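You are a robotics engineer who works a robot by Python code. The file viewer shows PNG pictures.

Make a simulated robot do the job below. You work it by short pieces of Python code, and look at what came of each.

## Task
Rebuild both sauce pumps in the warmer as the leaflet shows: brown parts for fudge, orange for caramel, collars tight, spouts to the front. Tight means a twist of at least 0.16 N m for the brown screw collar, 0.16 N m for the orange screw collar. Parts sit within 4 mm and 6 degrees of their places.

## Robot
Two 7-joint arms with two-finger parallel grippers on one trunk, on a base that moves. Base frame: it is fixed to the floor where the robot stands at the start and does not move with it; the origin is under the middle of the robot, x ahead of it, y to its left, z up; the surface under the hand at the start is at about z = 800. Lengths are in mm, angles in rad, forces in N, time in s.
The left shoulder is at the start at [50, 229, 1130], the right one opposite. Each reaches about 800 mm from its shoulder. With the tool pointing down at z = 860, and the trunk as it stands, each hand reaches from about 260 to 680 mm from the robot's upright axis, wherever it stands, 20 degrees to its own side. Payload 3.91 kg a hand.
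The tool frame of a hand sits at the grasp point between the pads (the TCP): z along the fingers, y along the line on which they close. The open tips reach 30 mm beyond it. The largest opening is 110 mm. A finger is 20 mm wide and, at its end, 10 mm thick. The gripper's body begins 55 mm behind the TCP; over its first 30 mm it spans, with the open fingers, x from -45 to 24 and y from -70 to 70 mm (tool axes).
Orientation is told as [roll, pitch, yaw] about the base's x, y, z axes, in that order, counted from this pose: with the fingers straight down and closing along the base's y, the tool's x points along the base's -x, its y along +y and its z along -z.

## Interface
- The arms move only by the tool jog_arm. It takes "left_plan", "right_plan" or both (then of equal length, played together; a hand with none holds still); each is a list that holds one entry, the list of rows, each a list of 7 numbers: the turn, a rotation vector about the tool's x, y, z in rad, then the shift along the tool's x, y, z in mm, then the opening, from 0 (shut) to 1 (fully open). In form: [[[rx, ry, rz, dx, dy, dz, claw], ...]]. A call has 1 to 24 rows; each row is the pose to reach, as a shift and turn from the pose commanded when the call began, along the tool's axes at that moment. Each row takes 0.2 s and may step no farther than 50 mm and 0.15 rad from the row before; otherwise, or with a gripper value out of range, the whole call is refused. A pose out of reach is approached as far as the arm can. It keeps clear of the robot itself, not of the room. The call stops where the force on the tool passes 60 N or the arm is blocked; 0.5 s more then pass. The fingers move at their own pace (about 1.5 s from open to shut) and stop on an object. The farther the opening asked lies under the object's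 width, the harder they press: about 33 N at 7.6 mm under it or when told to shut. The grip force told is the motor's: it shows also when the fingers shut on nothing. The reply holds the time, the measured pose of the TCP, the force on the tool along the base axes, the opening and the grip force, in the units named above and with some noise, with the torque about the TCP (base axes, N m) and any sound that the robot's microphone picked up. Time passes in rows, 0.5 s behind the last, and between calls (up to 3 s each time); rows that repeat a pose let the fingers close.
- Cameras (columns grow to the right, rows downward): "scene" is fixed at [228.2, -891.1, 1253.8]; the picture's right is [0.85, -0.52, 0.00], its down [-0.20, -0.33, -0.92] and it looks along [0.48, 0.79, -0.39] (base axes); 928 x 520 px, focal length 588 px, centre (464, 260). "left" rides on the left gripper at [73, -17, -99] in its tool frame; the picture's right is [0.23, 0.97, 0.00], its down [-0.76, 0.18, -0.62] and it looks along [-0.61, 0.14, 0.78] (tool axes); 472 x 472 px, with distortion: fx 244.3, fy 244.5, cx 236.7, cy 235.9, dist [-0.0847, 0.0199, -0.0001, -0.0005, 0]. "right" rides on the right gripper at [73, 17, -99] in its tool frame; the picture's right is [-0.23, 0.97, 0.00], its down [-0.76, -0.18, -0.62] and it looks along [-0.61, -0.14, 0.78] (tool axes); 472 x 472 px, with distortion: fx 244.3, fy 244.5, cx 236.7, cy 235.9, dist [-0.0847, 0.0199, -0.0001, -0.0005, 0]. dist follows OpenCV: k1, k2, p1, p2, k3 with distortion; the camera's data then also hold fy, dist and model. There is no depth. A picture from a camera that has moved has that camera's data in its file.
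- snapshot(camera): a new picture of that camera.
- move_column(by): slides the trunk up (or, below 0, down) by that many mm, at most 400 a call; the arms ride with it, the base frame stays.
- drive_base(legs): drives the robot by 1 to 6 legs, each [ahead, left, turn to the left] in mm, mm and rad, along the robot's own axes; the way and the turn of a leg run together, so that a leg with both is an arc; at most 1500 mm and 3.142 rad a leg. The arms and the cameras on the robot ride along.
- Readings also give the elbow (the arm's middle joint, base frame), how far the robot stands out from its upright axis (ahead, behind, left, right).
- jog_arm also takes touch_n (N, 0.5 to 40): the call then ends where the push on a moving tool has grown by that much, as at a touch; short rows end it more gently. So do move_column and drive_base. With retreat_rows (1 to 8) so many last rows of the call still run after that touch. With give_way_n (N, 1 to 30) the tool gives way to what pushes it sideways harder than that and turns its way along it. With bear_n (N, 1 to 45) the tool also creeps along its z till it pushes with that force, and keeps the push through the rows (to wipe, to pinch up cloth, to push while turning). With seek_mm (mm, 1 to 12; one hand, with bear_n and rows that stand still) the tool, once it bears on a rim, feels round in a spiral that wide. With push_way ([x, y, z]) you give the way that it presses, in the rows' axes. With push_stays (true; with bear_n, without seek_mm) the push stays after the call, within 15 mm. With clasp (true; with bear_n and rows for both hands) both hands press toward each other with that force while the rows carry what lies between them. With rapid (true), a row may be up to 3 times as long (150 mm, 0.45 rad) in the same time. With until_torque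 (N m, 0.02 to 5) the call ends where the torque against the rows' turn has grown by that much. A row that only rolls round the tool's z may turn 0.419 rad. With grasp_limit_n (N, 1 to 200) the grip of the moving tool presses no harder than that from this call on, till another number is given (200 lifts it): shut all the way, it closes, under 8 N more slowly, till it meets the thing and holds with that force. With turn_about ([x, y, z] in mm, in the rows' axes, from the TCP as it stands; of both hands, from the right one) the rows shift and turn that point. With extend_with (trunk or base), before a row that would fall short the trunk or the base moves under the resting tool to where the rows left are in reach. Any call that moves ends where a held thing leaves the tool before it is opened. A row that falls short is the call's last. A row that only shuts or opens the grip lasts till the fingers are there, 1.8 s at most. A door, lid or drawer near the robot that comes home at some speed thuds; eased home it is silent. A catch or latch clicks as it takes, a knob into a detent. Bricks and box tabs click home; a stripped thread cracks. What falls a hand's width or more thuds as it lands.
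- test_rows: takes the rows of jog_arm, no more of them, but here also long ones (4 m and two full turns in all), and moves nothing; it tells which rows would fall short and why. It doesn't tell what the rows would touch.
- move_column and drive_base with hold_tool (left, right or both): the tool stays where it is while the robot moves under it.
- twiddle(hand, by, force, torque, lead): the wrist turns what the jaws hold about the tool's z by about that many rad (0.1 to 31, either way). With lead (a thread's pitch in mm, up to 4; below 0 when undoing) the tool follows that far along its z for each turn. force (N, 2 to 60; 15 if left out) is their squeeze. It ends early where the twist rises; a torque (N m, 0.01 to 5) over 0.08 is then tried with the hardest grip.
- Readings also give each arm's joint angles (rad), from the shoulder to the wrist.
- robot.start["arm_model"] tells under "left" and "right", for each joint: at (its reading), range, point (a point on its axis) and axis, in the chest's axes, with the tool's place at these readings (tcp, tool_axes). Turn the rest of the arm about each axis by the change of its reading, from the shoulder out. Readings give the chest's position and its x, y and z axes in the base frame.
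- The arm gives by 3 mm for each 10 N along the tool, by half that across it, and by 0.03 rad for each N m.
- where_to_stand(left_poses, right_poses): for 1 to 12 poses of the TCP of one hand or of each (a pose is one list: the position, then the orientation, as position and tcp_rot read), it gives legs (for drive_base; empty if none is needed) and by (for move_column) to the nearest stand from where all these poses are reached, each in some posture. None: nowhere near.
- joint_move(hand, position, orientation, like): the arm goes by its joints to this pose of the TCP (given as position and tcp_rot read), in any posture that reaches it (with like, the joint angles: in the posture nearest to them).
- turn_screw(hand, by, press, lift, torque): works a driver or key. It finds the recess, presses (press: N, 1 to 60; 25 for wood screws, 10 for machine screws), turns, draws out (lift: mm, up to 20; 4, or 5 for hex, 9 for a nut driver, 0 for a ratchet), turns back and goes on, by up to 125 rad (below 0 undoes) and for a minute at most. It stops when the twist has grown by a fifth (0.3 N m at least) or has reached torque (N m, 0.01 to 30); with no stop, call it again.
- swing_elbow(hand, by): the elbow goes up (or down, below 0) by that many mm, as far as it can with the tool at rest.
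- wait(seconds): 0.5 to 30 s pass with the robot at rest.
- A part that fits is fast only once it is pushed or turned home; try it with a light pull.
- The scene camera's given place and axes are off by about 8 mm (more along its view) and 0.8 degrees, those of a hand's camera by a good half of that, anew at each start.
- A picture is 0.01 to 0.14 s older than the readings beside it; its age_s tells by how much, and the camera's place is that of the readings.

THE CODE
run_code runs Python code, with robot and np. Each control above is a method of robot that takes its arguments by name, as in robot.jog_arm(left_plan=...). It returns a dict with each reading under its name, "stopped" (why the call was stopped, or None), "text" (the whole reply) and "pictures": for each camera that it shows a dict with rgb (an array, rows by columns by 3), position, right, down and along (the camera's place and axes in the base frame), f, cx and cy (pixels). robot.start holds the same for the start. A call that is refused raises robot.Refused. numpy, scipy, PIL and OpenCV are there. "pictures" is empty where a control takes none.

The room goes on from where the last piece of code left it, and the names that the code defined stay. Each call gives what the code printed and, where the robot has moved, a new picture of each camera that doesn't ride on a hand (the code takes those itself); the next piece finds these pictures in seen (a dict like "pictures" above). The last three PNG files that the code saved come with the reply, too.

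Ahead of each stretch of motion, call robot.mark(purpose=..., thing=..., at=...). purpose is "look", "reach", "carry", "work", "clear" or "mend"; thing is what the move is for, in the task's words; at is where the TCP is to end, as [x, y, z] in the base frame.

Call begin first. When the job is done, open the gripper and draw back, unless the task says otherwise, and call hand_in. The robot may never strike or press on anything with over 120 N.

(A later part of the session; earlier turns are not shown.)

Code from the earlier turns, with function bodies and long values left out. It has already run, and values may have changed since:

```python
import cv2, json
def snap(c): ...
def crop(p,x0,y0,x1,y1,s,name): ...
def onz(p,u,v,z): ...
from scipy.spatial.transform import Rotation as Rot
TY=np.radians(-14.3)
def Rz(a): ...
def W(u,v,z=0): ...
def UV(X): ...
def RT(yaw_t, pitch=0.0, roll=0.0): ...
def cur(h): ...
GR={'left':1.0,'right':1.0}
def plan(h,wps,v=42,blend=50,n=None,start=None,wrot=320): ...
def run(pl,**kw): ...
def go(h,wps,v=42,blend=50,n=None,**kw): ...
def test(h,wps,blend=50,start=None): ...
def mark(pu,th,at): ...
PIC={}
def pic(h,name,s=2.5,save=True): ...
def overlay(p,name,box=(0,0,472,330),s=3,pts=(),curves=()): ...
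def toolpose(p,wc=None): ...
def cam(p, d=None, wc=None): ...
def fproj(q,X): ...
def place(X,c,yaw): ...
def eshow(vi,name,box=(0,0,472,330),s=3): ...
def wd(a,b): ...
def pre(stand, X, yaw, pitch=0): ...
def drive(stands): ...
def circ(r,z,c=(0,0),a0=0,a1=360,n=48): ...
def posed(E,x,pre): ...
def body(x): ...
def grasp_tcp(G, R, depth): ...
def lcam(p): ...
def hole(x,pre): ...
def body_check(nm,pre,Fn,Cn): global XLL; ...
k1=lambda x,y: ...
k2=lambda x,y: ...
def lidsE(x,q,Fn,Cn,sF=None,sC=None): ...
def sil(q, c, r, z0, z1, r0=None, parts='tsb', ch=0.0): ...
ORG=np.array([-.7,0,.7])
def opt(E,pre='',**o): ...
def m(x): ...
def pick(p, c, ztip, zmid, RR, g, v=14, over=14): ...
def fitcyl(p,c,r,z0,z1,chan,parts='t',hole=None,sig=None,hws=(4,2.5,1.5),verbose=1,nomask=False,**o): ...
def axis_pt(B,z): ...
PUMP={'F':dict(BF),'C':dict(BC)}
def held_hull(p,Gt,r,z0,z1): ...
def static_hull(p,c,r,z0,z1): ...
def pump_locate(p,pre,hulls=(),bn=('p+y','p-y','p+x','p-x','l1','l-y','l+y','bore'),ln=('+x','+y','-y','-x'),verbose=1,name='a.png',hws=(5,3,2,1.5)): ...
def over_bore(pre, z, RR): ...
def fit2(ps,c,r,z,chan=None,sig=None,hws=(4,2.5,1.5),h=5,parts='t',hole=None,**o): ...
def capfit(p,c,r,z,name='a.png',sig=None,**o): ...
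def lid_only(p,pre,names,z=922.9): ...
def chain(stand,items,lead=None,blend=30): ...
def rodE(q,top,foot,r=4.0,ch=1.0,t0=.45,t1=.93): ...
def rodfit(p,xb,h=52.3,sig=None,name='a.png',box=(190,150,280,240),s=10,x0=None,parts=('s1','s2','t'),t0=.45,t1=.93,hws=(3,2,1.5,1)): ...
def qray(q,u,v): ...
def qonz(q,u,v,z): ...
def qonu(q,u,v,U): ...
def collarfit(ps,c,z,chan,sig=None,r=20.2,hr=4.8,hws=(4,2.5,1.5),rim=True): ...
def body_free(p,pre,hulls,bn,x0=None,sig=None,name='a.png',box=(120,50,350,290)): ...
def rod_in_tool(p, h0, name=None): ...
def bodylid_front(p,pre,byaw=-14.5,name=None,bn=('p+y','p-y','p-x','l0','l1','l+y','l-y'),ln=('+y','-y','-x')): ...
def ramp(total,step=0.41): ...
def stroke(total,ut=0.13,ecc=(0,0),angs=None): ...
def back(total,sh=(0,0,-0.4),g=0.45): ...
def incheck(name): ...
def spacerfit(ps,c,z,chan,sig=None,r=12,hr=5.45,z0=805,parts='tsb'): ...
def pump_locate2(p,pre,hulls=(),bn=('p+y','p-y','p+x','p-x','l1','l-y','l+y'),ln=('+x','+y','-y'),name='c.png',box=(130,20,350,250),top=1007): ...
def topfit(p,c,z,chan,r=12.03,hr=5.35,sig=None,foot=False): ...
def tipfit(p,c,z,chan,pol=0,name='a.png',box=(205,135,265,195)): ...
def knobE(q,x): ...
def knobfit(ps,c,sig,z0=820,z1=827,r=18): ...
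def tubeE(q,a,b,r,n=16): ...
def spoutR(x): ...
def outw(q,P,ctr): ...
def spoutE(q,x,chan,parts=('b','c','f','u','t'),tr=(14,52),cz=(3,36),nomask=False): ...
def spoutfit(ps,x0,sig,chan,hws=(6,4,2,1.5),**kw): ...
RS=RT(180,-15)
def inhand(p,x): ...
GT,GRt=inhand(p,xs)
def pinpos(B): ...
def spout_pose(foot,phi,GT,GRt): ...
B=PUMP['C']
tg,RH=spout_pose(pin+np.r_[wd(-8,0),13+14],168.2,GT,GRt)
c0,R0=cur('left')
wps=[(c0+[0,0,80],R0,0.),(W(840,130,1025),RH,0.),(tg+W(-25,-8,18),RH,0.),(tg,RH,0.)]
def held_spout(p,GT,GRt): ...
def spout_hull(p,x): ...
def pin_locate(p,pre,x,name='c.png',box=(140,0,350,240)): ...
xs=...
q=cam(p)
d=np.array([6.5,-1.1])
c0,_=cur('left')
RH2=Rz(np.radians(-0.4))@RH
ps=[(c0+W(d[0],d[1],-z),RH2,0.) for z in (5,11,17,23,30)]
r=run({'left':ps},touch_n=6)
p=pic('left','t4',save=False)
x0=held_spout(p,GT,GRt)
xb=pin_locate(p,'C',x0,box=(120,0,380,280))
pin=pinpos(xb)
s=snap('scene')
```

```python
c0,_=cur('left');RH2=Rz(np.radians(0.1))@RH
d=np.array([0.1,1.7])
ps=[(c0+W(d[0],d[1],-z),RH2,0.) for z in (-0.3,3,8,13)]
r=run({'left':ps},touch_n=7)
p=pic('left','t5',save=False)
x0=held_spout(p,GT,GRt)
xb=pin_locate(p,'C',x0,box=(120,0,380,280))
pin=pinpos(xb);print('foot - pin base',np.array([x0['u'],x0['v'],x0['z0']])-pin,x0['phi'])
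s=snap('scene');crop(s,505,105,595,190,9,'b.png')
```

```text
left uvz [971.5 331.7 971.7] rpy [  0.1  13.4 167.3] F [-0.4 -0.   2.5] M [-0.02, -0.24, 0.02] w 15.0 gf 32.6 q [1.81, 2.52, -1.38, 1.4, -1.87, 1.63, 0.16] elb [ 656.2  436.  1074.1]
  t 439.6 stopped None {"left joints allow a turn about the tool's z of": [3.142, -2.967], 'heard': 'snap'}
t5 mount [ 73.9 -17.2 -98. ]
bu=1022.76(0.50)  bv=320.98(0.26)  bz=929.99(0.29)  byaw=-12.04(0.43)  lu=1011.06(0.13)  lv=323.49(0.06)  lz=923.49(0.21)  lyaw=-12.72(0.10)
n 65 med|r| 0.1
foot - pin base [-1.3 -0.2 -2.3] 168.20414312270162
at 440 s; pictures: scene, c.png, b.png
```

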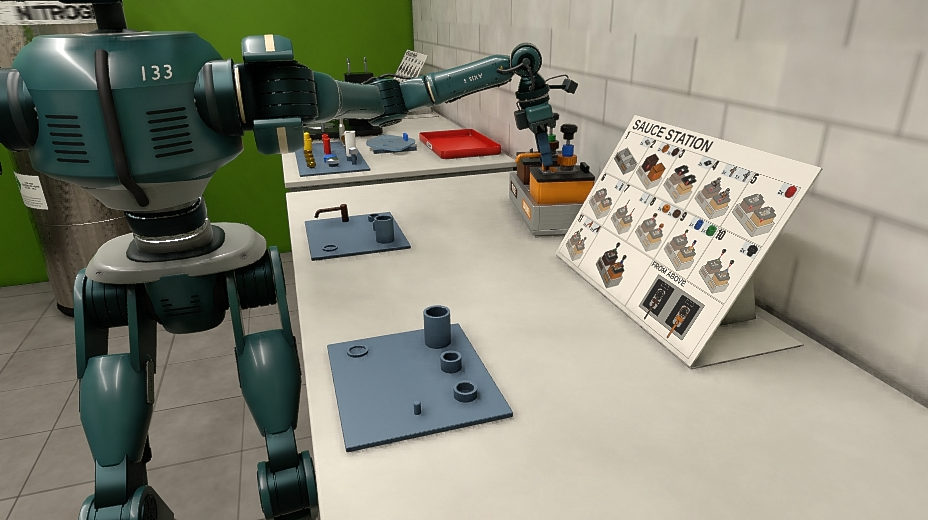

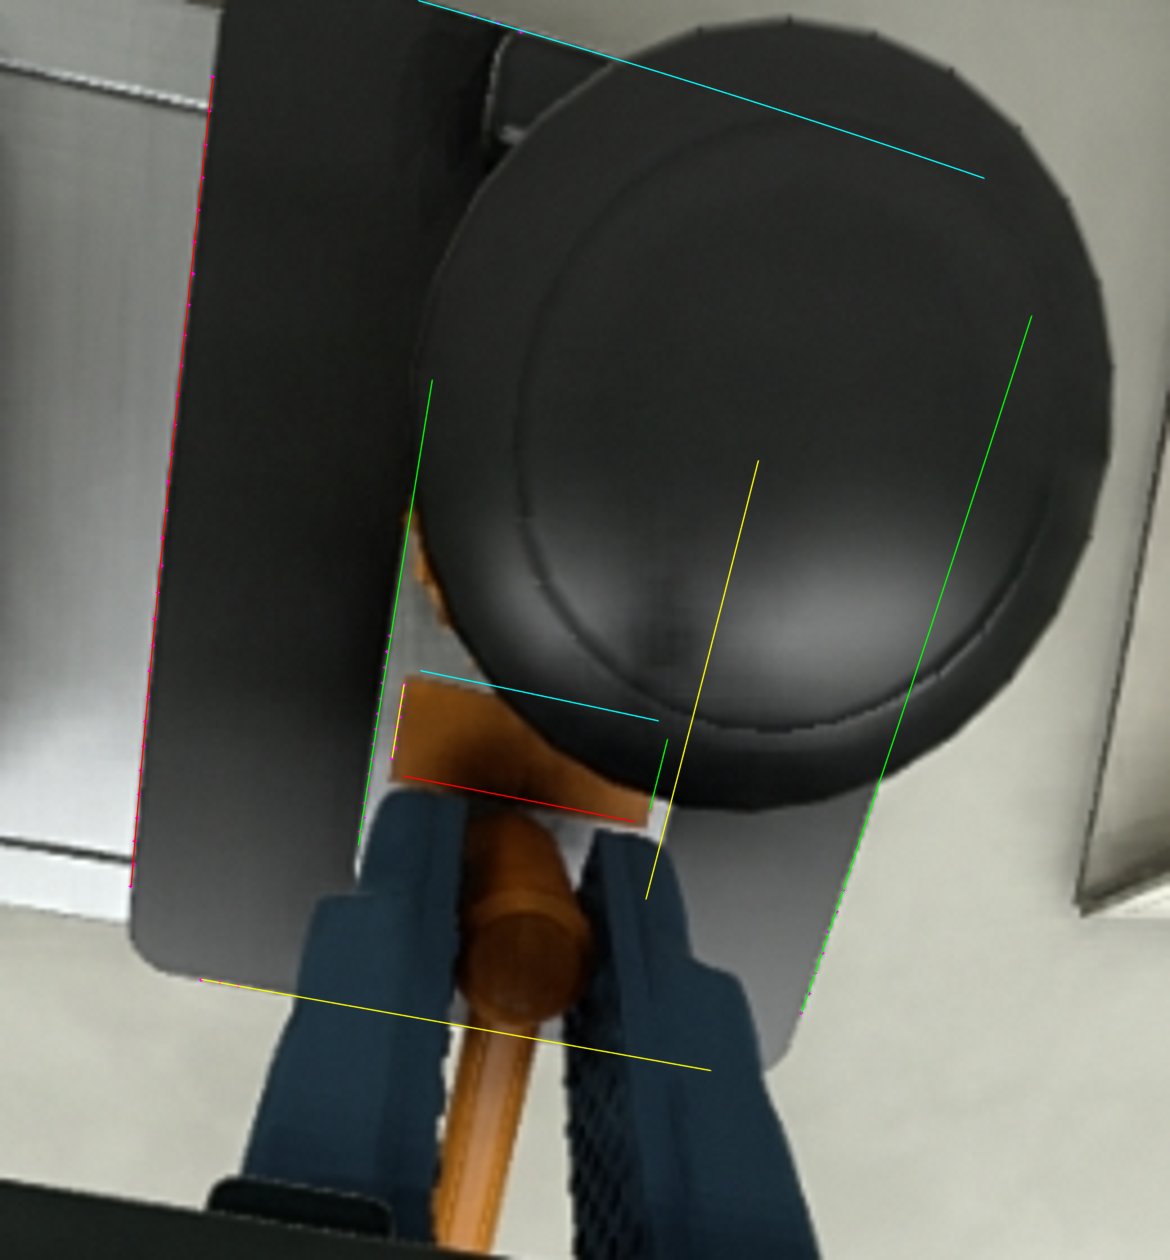

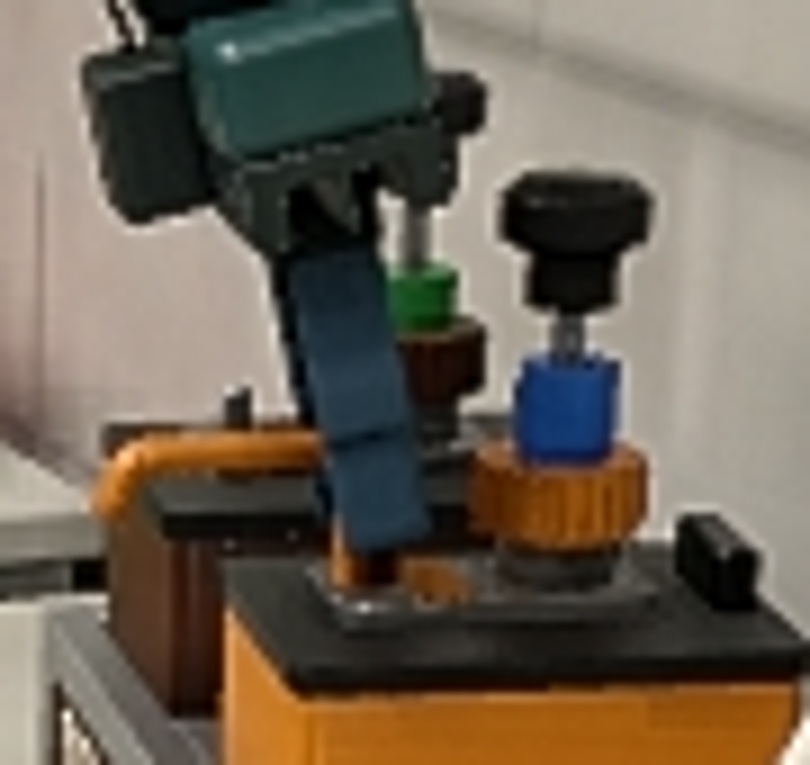

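```python
xs2=spoutfit([PIC['g1'],PIC['k1_'],PIC['p6']],dict(u=557,v=492.8),dict(u=3,v=3,phi=3,lf=2,lr=1),ORG,parts=('b','c','f','u'))
eshow(0,'a.png',(105,85,195,235),6)
c0,R0=cur('left')
lead=[(c0+W(-14,3,50),R0,0.28),(W(840,110,1010),RT(172,-15),0.28),(W(650,-55,940),RS,0.28)]
for S in (760,772,784,795):
    hv=grasp_tcp((xs2['u']-2,xs2['v'],868),RS,30)
    a=chain((229,S,-90),[(hv,180,-15),(hv-[0,0,48],180,-15),(hv+[0,0,0],180,-15),((640,485,945),178,-15),((850,480,1020),168,-13),((993,482,1002),168,-13),((1001,480,970),168,-13)],lead)
    print(S,a[:200])
```

```text
phi=179.98(0.12)  lf=2.05(0.12)  lr=-0.06(0.14)  u=556.59(0.07)  v=494.49(0.08)  a1=0.64(0.07)  b1=-1.12(0.08)  a2=0.46(0.14)  b2=0.71(0.08)
n 308 med|r| 0.17
760 every row is in reach
772 every row is in reach
784 every row is in reach
795 every row is in reach
at 440 s; pictures: scene, a.png
```

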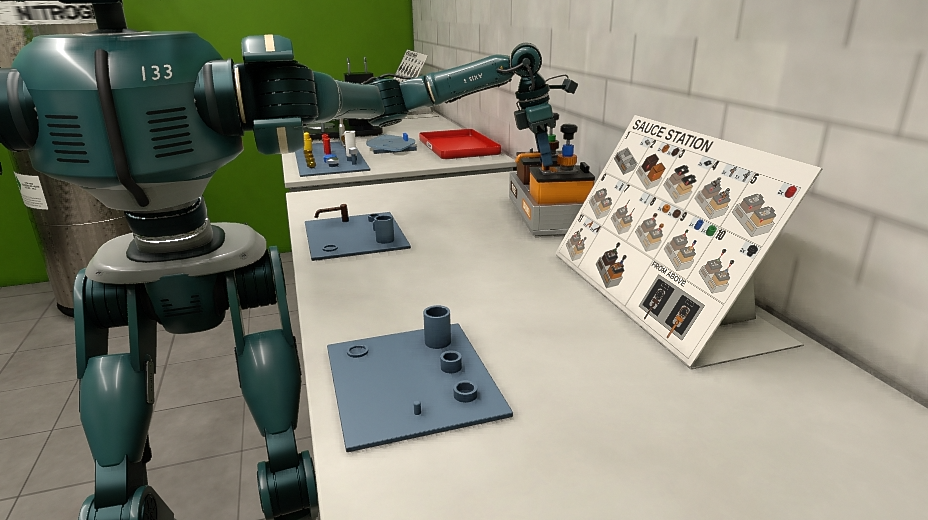

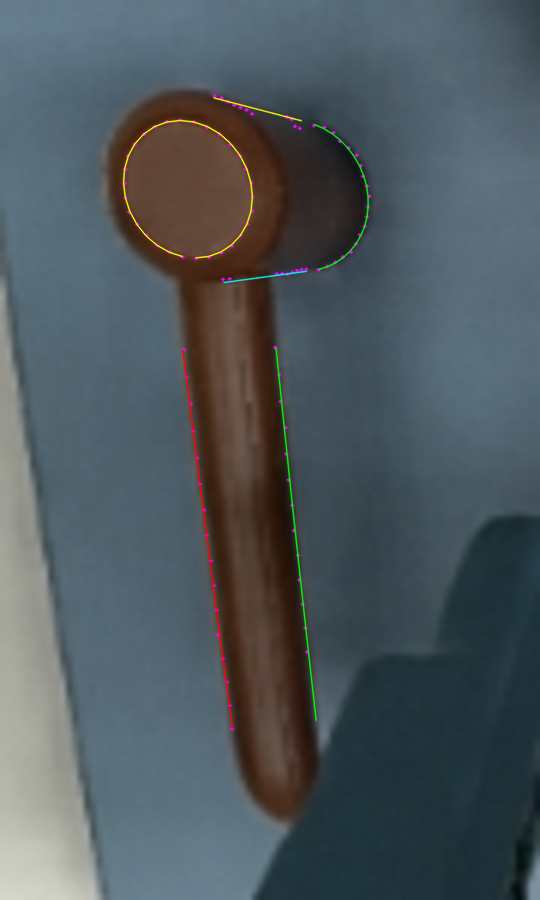

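```python
s=snap('scene')
for px in [(285,183),(279,125),(287,194),(300,300)]: print(px,UV(onz(s,*px,800)))
SB4=(227,775,-90)
hv=grasp_tcp((554.8,494,869),RS,30)
p1,R1=pre(SB4,hv,180,-15);print(UV(p1))
GR['left']=0.28
wps=lead+[(p1,R1,0.28)]
r=test('left',wps,blend=30)
```

```text
(285, 183) [432.6 929.1 800. ]
(279, 125) [ 432.  1931.6  800. ]
(287, 194) [435.  810.8 800. ]
(300, 300) [437.9 139.  800. ]
[545.9 -31.1 898. ]
18 every row is in reach
at 440 s; pictures: scene
```

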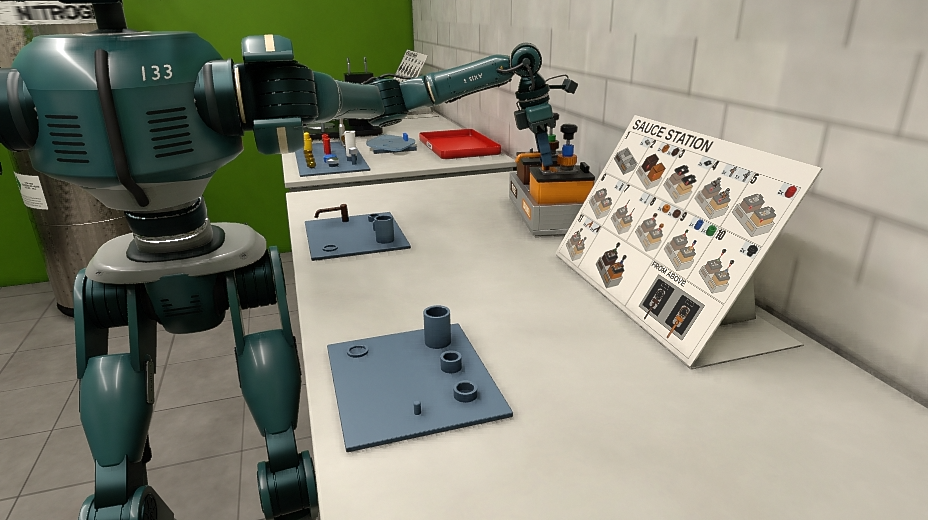

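```python
wps[0]=(c0+W(-16,3.5,62),R0,0.28)
mark('clear','orange spout',wps[0][0])
r=run({'left':[(c0,R0,0.28)]})
p=pic('left','t6',save=False)
x0=held_spout(p,GT,GRt)
xs=spoutfit([p],x0,dict(u=1.5,v=1.5,z0=2,phi=2,lf=1.5,lr=1),ORG,parts=('c','t','u','b'),tr=(12,42),hws=(3,2,1.5))
eshow(0,'b.png',(180,150,290,285),7)
mark('reach','brown spout',W(hv[0],hv[1],850))
r=go('left',wps,blend=30)
if not r['stopped']:
    r=drive([SB4])
    p=pic('left','t7',save=False)
    xs=spoutfit([p],dict(u=556.6,v=494.2),dict(u=3,v=3,phi=2,lf=0.5,lr=0.5),ORG,parts=('b','c','f','u'))
    eshow(0,'a.png',(170,130,300,290),6)
```

```text
left uvz [971.1 331.7 971. ] rpy [  0.2  13.  167.2] F [ 0.2  0.1 -0.2] M [0.05, -0.01, 0.03] w 31.1 gf 0.2 q [1.81, 2.52, -1.38, 1.39, -1.87, 1.63, 0.16] elb [ 654.1  434.9 1078.4]
  t 440.1 stopped None {'left_mean force': [-0.04, 0.37, 0.72], 'right_mean force': [0.03, -0.09, -0.23], "left joints allow a turn about the tool's z of": [3.142, -2.967]}
t6 mount [ 73.7 -16.6 -96.9]
z0=924.71(0.59)  phi=168.51(0.16)  lf=1.00(0.37)  lr=0.12(0.20)  u=974.87(0.16)  v=329.78(0.09)
n 100 med|r| 0.13
left uvz [547.7 -32.3 897.1] rpy [ -0.2  15.1 179.8] F [ 0.3 -0.8  0.1] M [-0.0, 0.02, -0.02] w 31.1 gf 0.0 q [1.38, 1.36, -1.61, 2.45, -1.89, 1.7, 2.68] elb [ 756.3  113.4 1117.1]
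  t 444.4 stopped None {"left joints allow a turn about the tool's z of": [5.585, -0.349]}
legs [[-523.45, -3.66, 0.01]] stand [ 228.2  777.6 1134.1] -90.2
left uvz [547.9 493.1 896. ] rpy [ -0.1  15.1 179.8] F [0.1 0.  0.2] M [0.03, 0.02, -0.03] w 31.1 gf 0.0 q [1.38, 1.36, -1.61, 2.45, -1.89, 1.7, 2.67] elb [ 754.7  644.1 1118.5]
  t 447.5 stopped None {}
t7 mount [ 73.3 -16.6 -98.7]
phi=179.91(0.15)  lf=2.00(0.27)  lr=-0.21(0.22)  u=555.29(0.17)  v=493.71(0.12)
n 101 med|r| 0.12
at 448 s; pictures: scene, b.png, a.png
```

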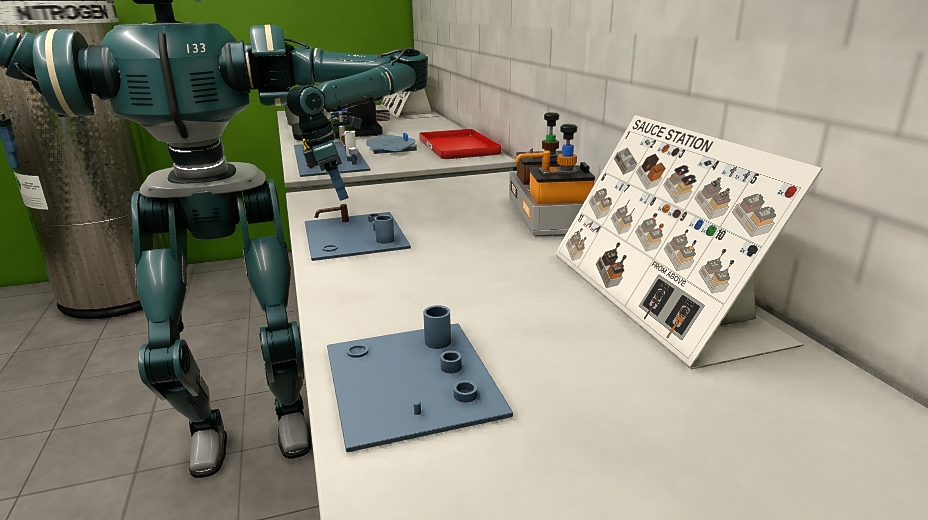

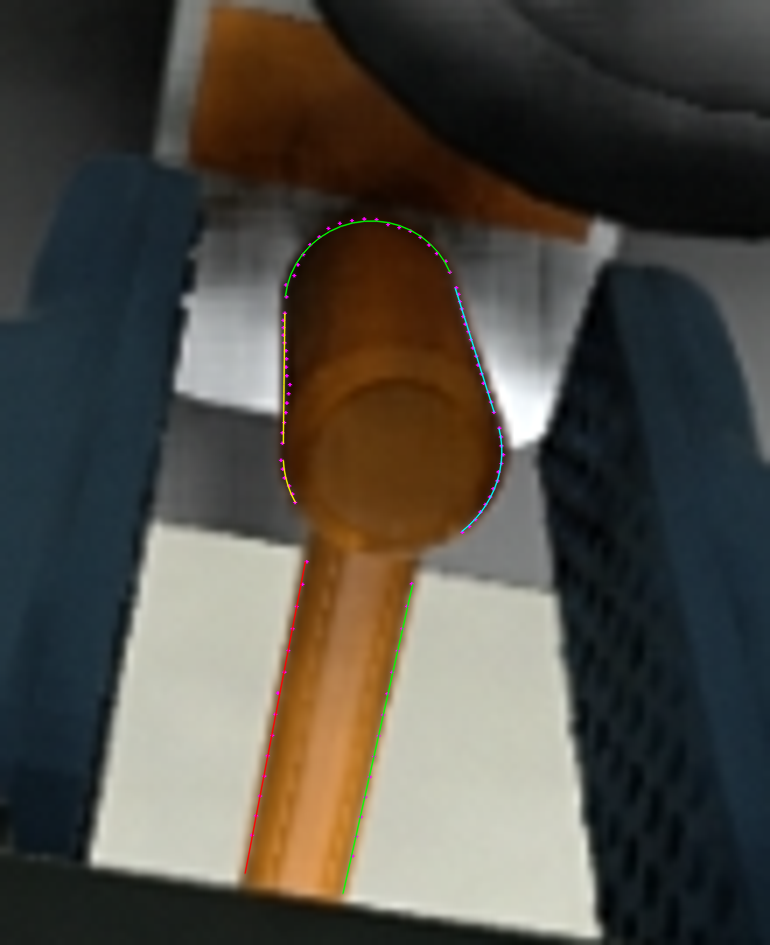

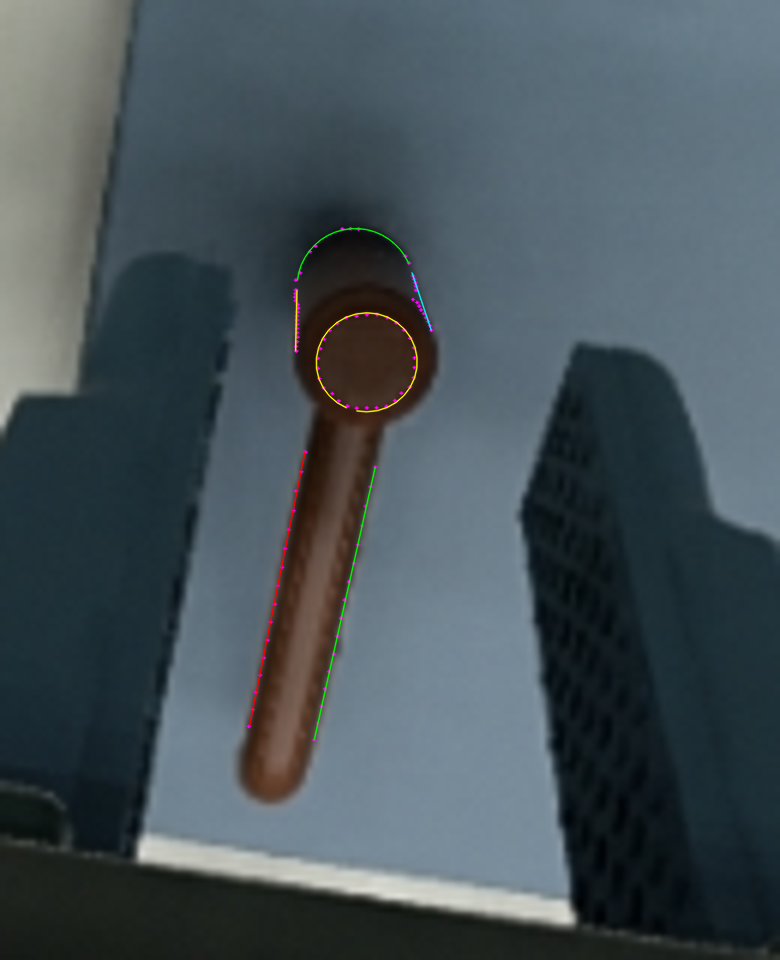

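```python
cm=np.array([xs['u'],xs['v'],805])+spoutR(xs)@[0,0,27]
r=pick(p,cm[:2],820,832,RS,0.27,v=16)
p=pic('left','t8',save=False)
xs=spoutfit([p],{k:xs[k] for k in ('u','v','phi','lf')},dict(u=2,v=2,phi=3,lf=1,lr=1),ORG,parts=('b','c','f','u'),tr=(12,45),hws=(4,2,1.5))
eshow(0,'a.png',(180,150,290,290),7)
GT,GRt=inhand(p,xs);print(GT,Rot.from_matrix(GRt).as_euler('xyz',degrees=True))
```

```text
left uvz [550.7 493.1 849.8] rpy [ -0.1  15.1 179.7] F [-0.2 -0.5 -0.3] M [-0.03, -0.02, -0.01] w 15.1 gf 32.4 q [1.26, 1.34, -1.68, 2.4, -2.04, 1.59, 2.69] elb [ 751.2  640.2 1103.7]
  t 449.4 stopped None {"left joints allow a turn about the tool's z of": [5.76, -0.349]}
t8 mount [ 72.8 -17.7 -97.4]
phi=178.29(0.42)  lf=1.87(0.94)  lr=0.01(0.88)  u=556.33(0.63)  v=493.24(0.61)
n 21 med|r| 0.08
[-6.2  0.3 43.9] [-179.5   13.3 -178.5]
at 449 s; pictures: scene, a.png
```

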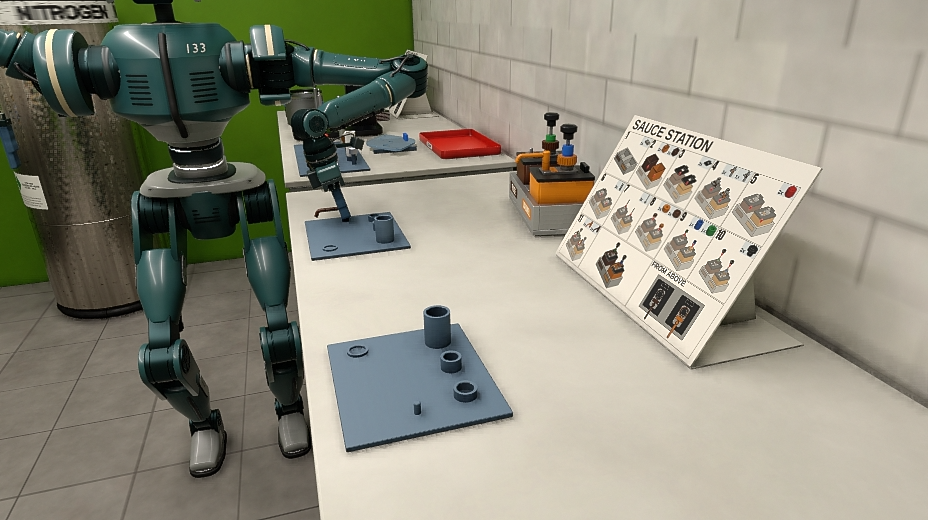

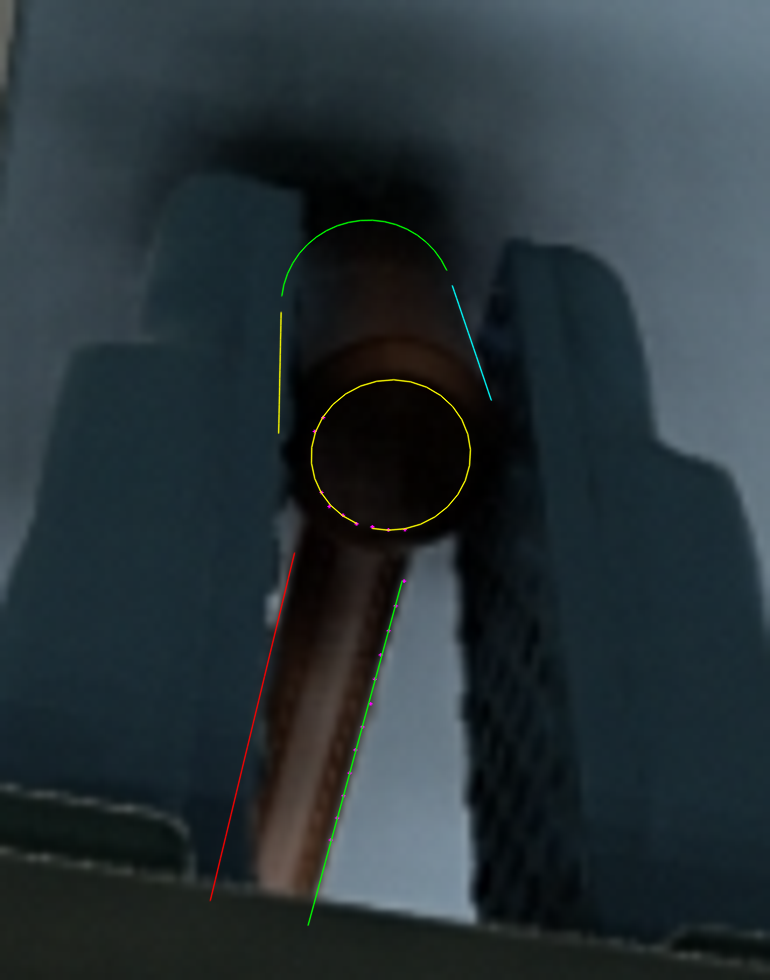

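```python
xs.update(lr=0.0,lf=1.7);GT,GRt=inhand(p,xs)
B=PUMP['F'];pin=pinpos(B);print(pin)
tg,RH=spout_pose(pin+np.r_[wd(-7,0),12+12],168.2,GT,GRt);print(UV(tg))
c0,R0=cur('left')
wps=[(c0+[0,0,50],R0,0.),(W(650,490,955),R0,0.),(W(860,485,1015),RH,0.),(tg+W(-30,2,12),RH,0.),(tg,RH,0.)]
r=test('left',wps+[(tg+W(7,-1.5,-26),RH,0.)],blend=28)
if r['text'].startswith('every'):
    mark('carry','brown spout',tg+W(7,-1.5,-25))
    ps=plan('left',wps,42,28)
    r=run({'left':[(c0+[0,0,5],R0,0.)]+ps})
    p=pic('left','t9',save=False)
    x0=held_spout(p,GT,GRt);print(x0)
    xb=pin_locate(p,'F',x0)
    xs=spoutfit([p],x0,dict(u=1.5,v=1.5,phi=2,lf=1.5,lr=1),ORG,parts=('b','c','t','u'),tr=(12,42),hws=(3,2,1.5))
    eshow(0,'a.png',(190,155,280,285),8)
    pin=pinpos(xb);print(pin,pin+[0,0,12]-[xs['u'],xs['v'],xs['z0']])
    q=cam(p);overlay(p,'b.png',(205,155,260,210),16,curves=[fproj(q,circ(4,pin[2],pin[:2])),fproj(q,circ(4,pin[2]+12,pin[:2])),fproj(q,circ(7.96,x0['z0'],(x0['u'],x0['v'])))])
```

```text
[1006.3  478.9  929.9]
[995.3 481.2 998. ]
15 every row is in reach
left uvz [995.8 483.6 995.3] rpy [ -0.1  13.3 169.9] F [-0.3 -0.5 -0.9] M [0.0, -0.02, -0.02] w 15.0 gf 32.6 q [1.44, 1.63, -1.26, 1.03, -1.82, 1.56, 0.78] elb [ 766.7  722.5 1133.5]
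  t 453.1 stopped None {"left joints allow a turn about the tool's z of": [3.665, -2.094]}
t9 mount [ 73.7 -17.3 -98.8]
{'u': np.float64(1000.122730968444), 'v': np.float64(482.72386747145225), 'z0': np.float64(951.1262758747621), 'phi': np.float64(168.4346768853736), 'lf': np.float64(-0.15323111370455564), 'lr': np.float64(0.1422235986902374)}
bu=1052.27(0.08)  bv=469.19(0.14)  bz=929.40(0.27)  byaw=-12.43(0.26)  lu=1040.58(0.14)  lv=471.12(0.06)  lz=922.80(0.22)  lyaw=-12.41(0.12)
n 116 med|r| 0.12
phi=168.54(0.79)  lf=0.01(1.45)  lr=0.20(0.75)  u=999.53(0.20)  v=483.00(0.20)
n 20 med|r| 0.17
[1007.3  479.1  929.4] [ 7.8 -3.9 -9.7]
at 453 s; pictures: scene, c.png, a.png, b.png
```

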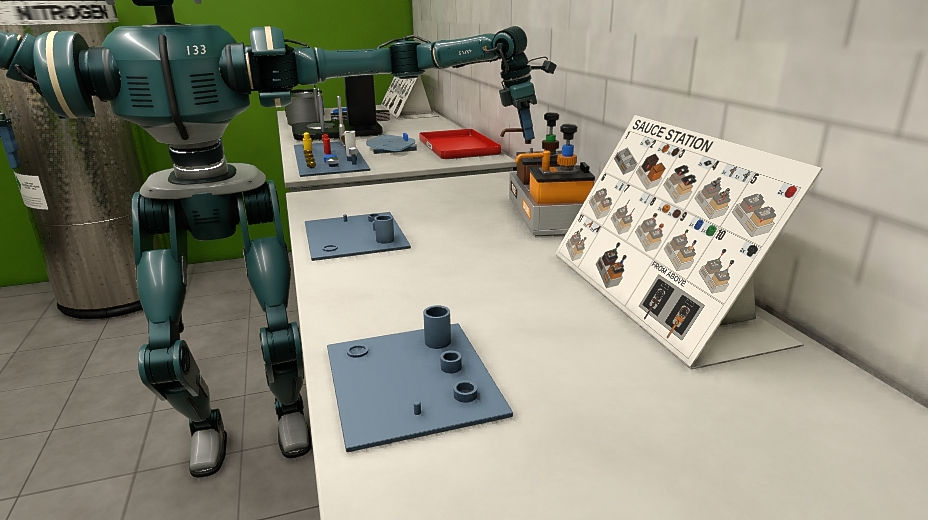

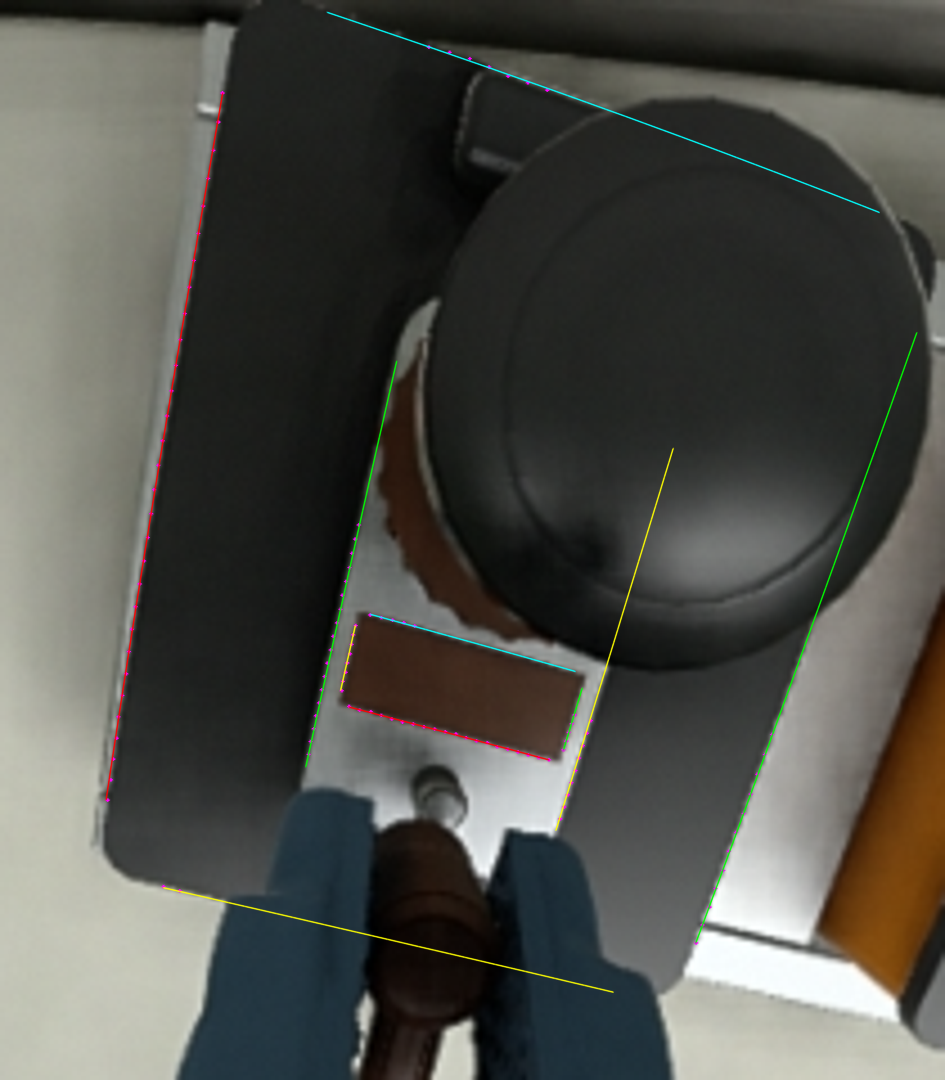

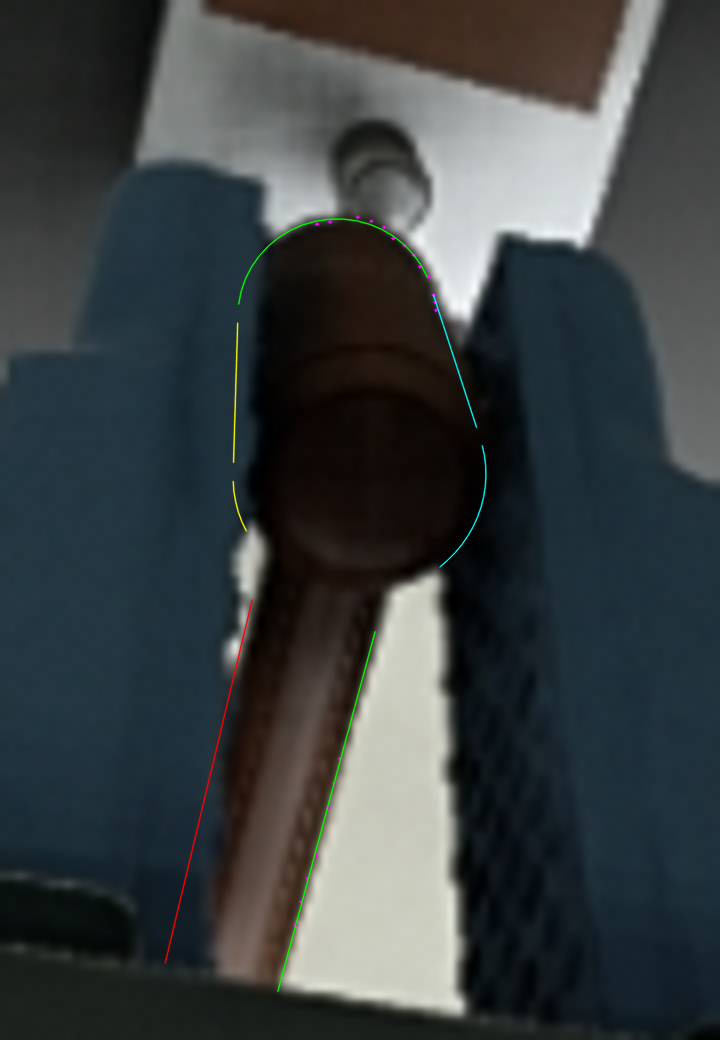

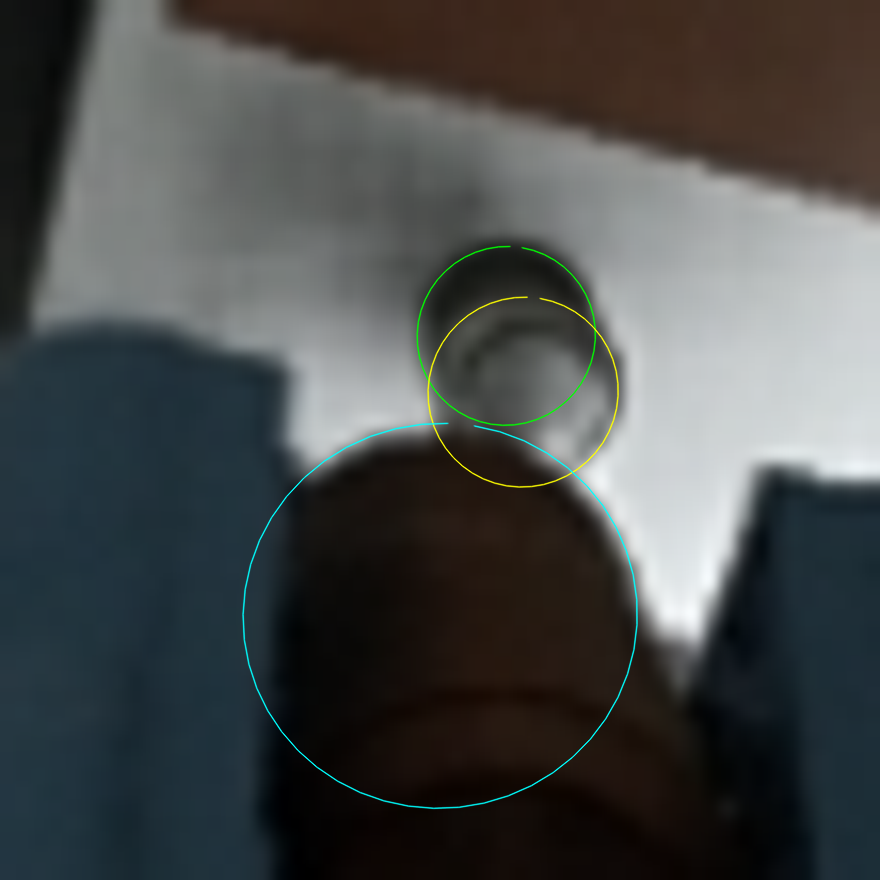

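```python
t,R=toolpose(p);GT=R.T@(np.array([xs['u'],xs['v'],xs['z0']])-t)
d=np.array([7.9,-3.9]);c0,_=cur('left')
ps=[(c0+W(d[0],d[1],-z),RH,0.) for z in (3,8,14,20,25.5)]
r=run({'left':ps},touch_n=7)
p=pic('left','t10',save=False)
x0=held_spout(p,GT,GRt)
xb=pin_locate(p,'F',x0,box=(120,0,380,280))
pin=pinpos(xb);print('foot - pin base',np.array([x0['u'],x0['v'],x0['z0']])-pin,x0['phi'])
s=snap('scene');crop(s,495,95,595,190,8,'b.png')
```

```text
left uvz [1002.5  480.7  971.9] rpy [ -0.2  13.5 169.6] F [-1.1 -0.9  1. ] M [-0.11, -0.05, 0.02] w 15.0 gf 33.1 q [1.39, 1.61, -1.31, 0.99, -1.78, 1.48, 0.76] elb [ 765.4  719.9 1133.5]
  t 454.8 stopped None {"left joints allow a turn about the tool's z of": [3.665, -2.094], 'heard': 'snap'}
t10 mount [ 73.5 -15.7 -97.3]
bu=1051.56(0.14)  bv=468.88(0.18)  bz=929.06(0.29)  byaw=-13.14(0.35)  lu=1039.60(0.13)  lv=470.94(0.06)  lz=922.54(0.22)  lyaw=-12.48(0.10)
n 76 med|r| 0.12
foot - pin base [-0.4 -0.1 -2.1] 168.2243924343835
at 455 s; pictures: scene, c.png, b.png
```

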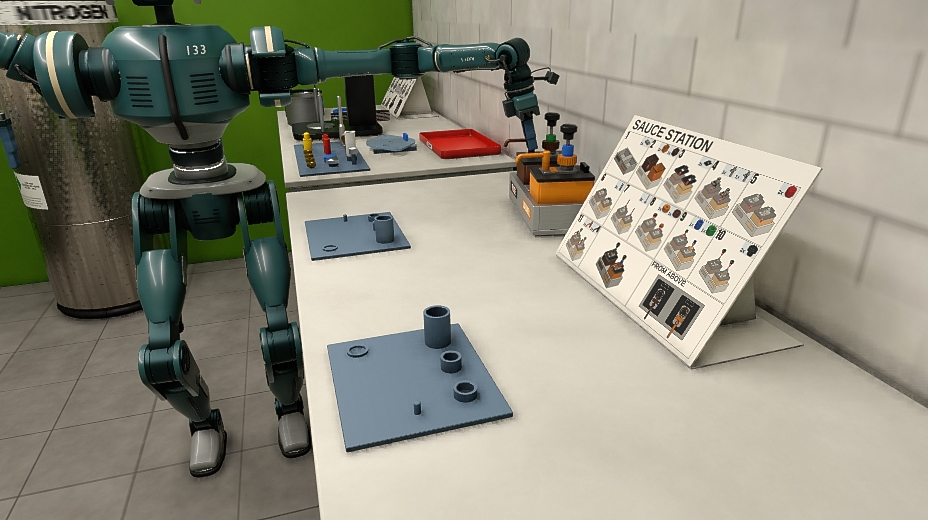

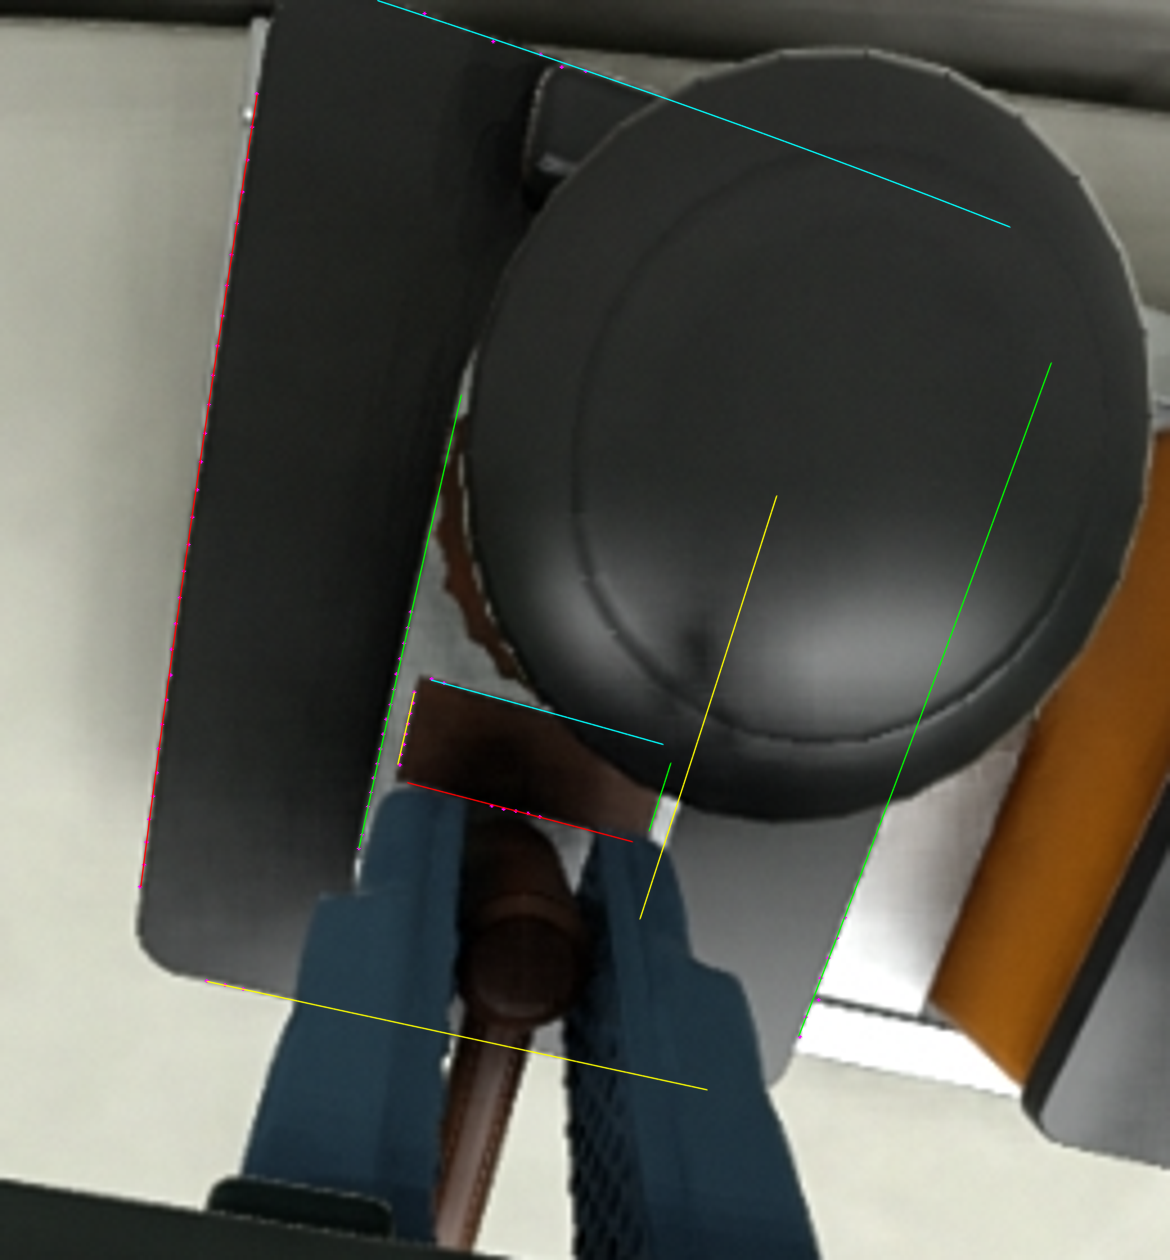

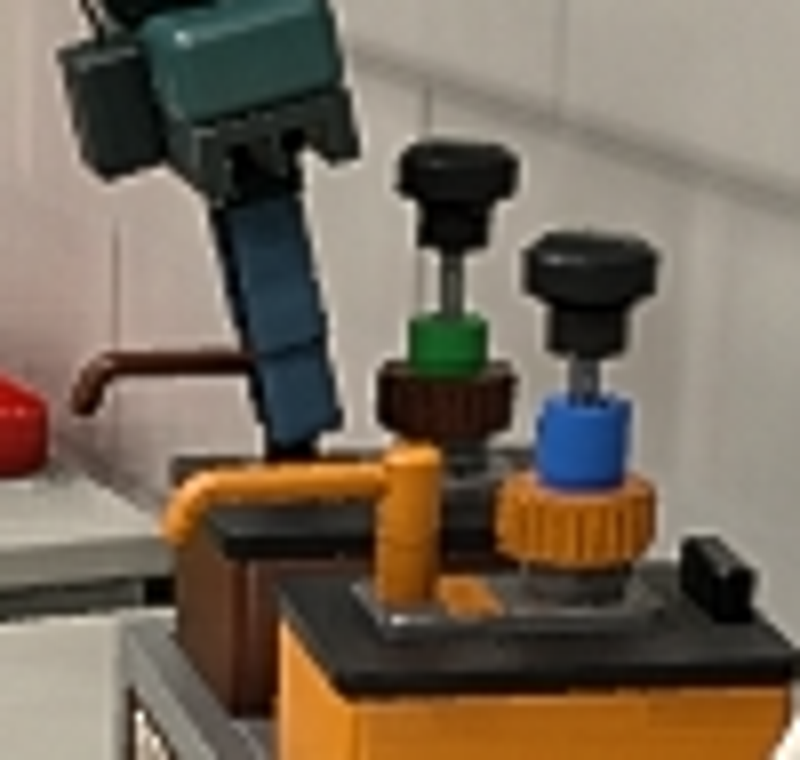

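```python
c0,R0=cur('left');GR['left']=0.3
fin=W(875,432,1095);RF=RT(168.8,-35)
wps=[(c0+W(-16,3.5,65),R0,0.3),(fin,RF,0.6)]
r=test('left',wps,blend=28)
if r['text'].startswith('every'):
    mark('clear','brown spout',fin)
    r=run({'left':[(c0,R0,0.3)]})
    r=go('left',wps,blend=28)
    p=pic('left','f1',save=False);crop(p,60,0,420,260,3.3,'a.png')
    s=snap('scene');crop(s,490,100,620,245,7,'b.png')
```

```text
7 every row is in reach
left uvz [1003.1  481.4  973. ] rpy [ -0.1  13.5 169.6] F [-0.3  0.4  0.5] M [-0.01, 0.06, -0.03] w 33.0 gf 0.1 q [1.39, 1.62, -1.31, 0.99, -1.78, 1.48, 0.76] elb [ 770.   719.2 1133.1]
  t 455.4 stopped None {'left_mean force': [-0.17, -0.43, 0.35], 'right_mean force': [0.12, -0.18, 0.05], "left joints allow a turn about the tool's z of": [3.665, -2.094]}
left uvz [ 875.4  431.6 1093.7] rpy [ -0.4  34.8 168.7] F [-0.4 -0.   0.5] M [0.0, 0.0, -0.01] w 65.7 gf 0.1 q [1.45, 1.65, -1.08, 1.7, -2.13, 1.8, 1.25] elb [ 767.2  732.5 1142.1]
  t 457.6 stopped None {"left joints allow a turn about the tool's z of": [4.189, -1.745]}
f1 mount [ 72.9 -16.2 -98.1]
at 458 s; pictures: scene, a.png, b.png
```

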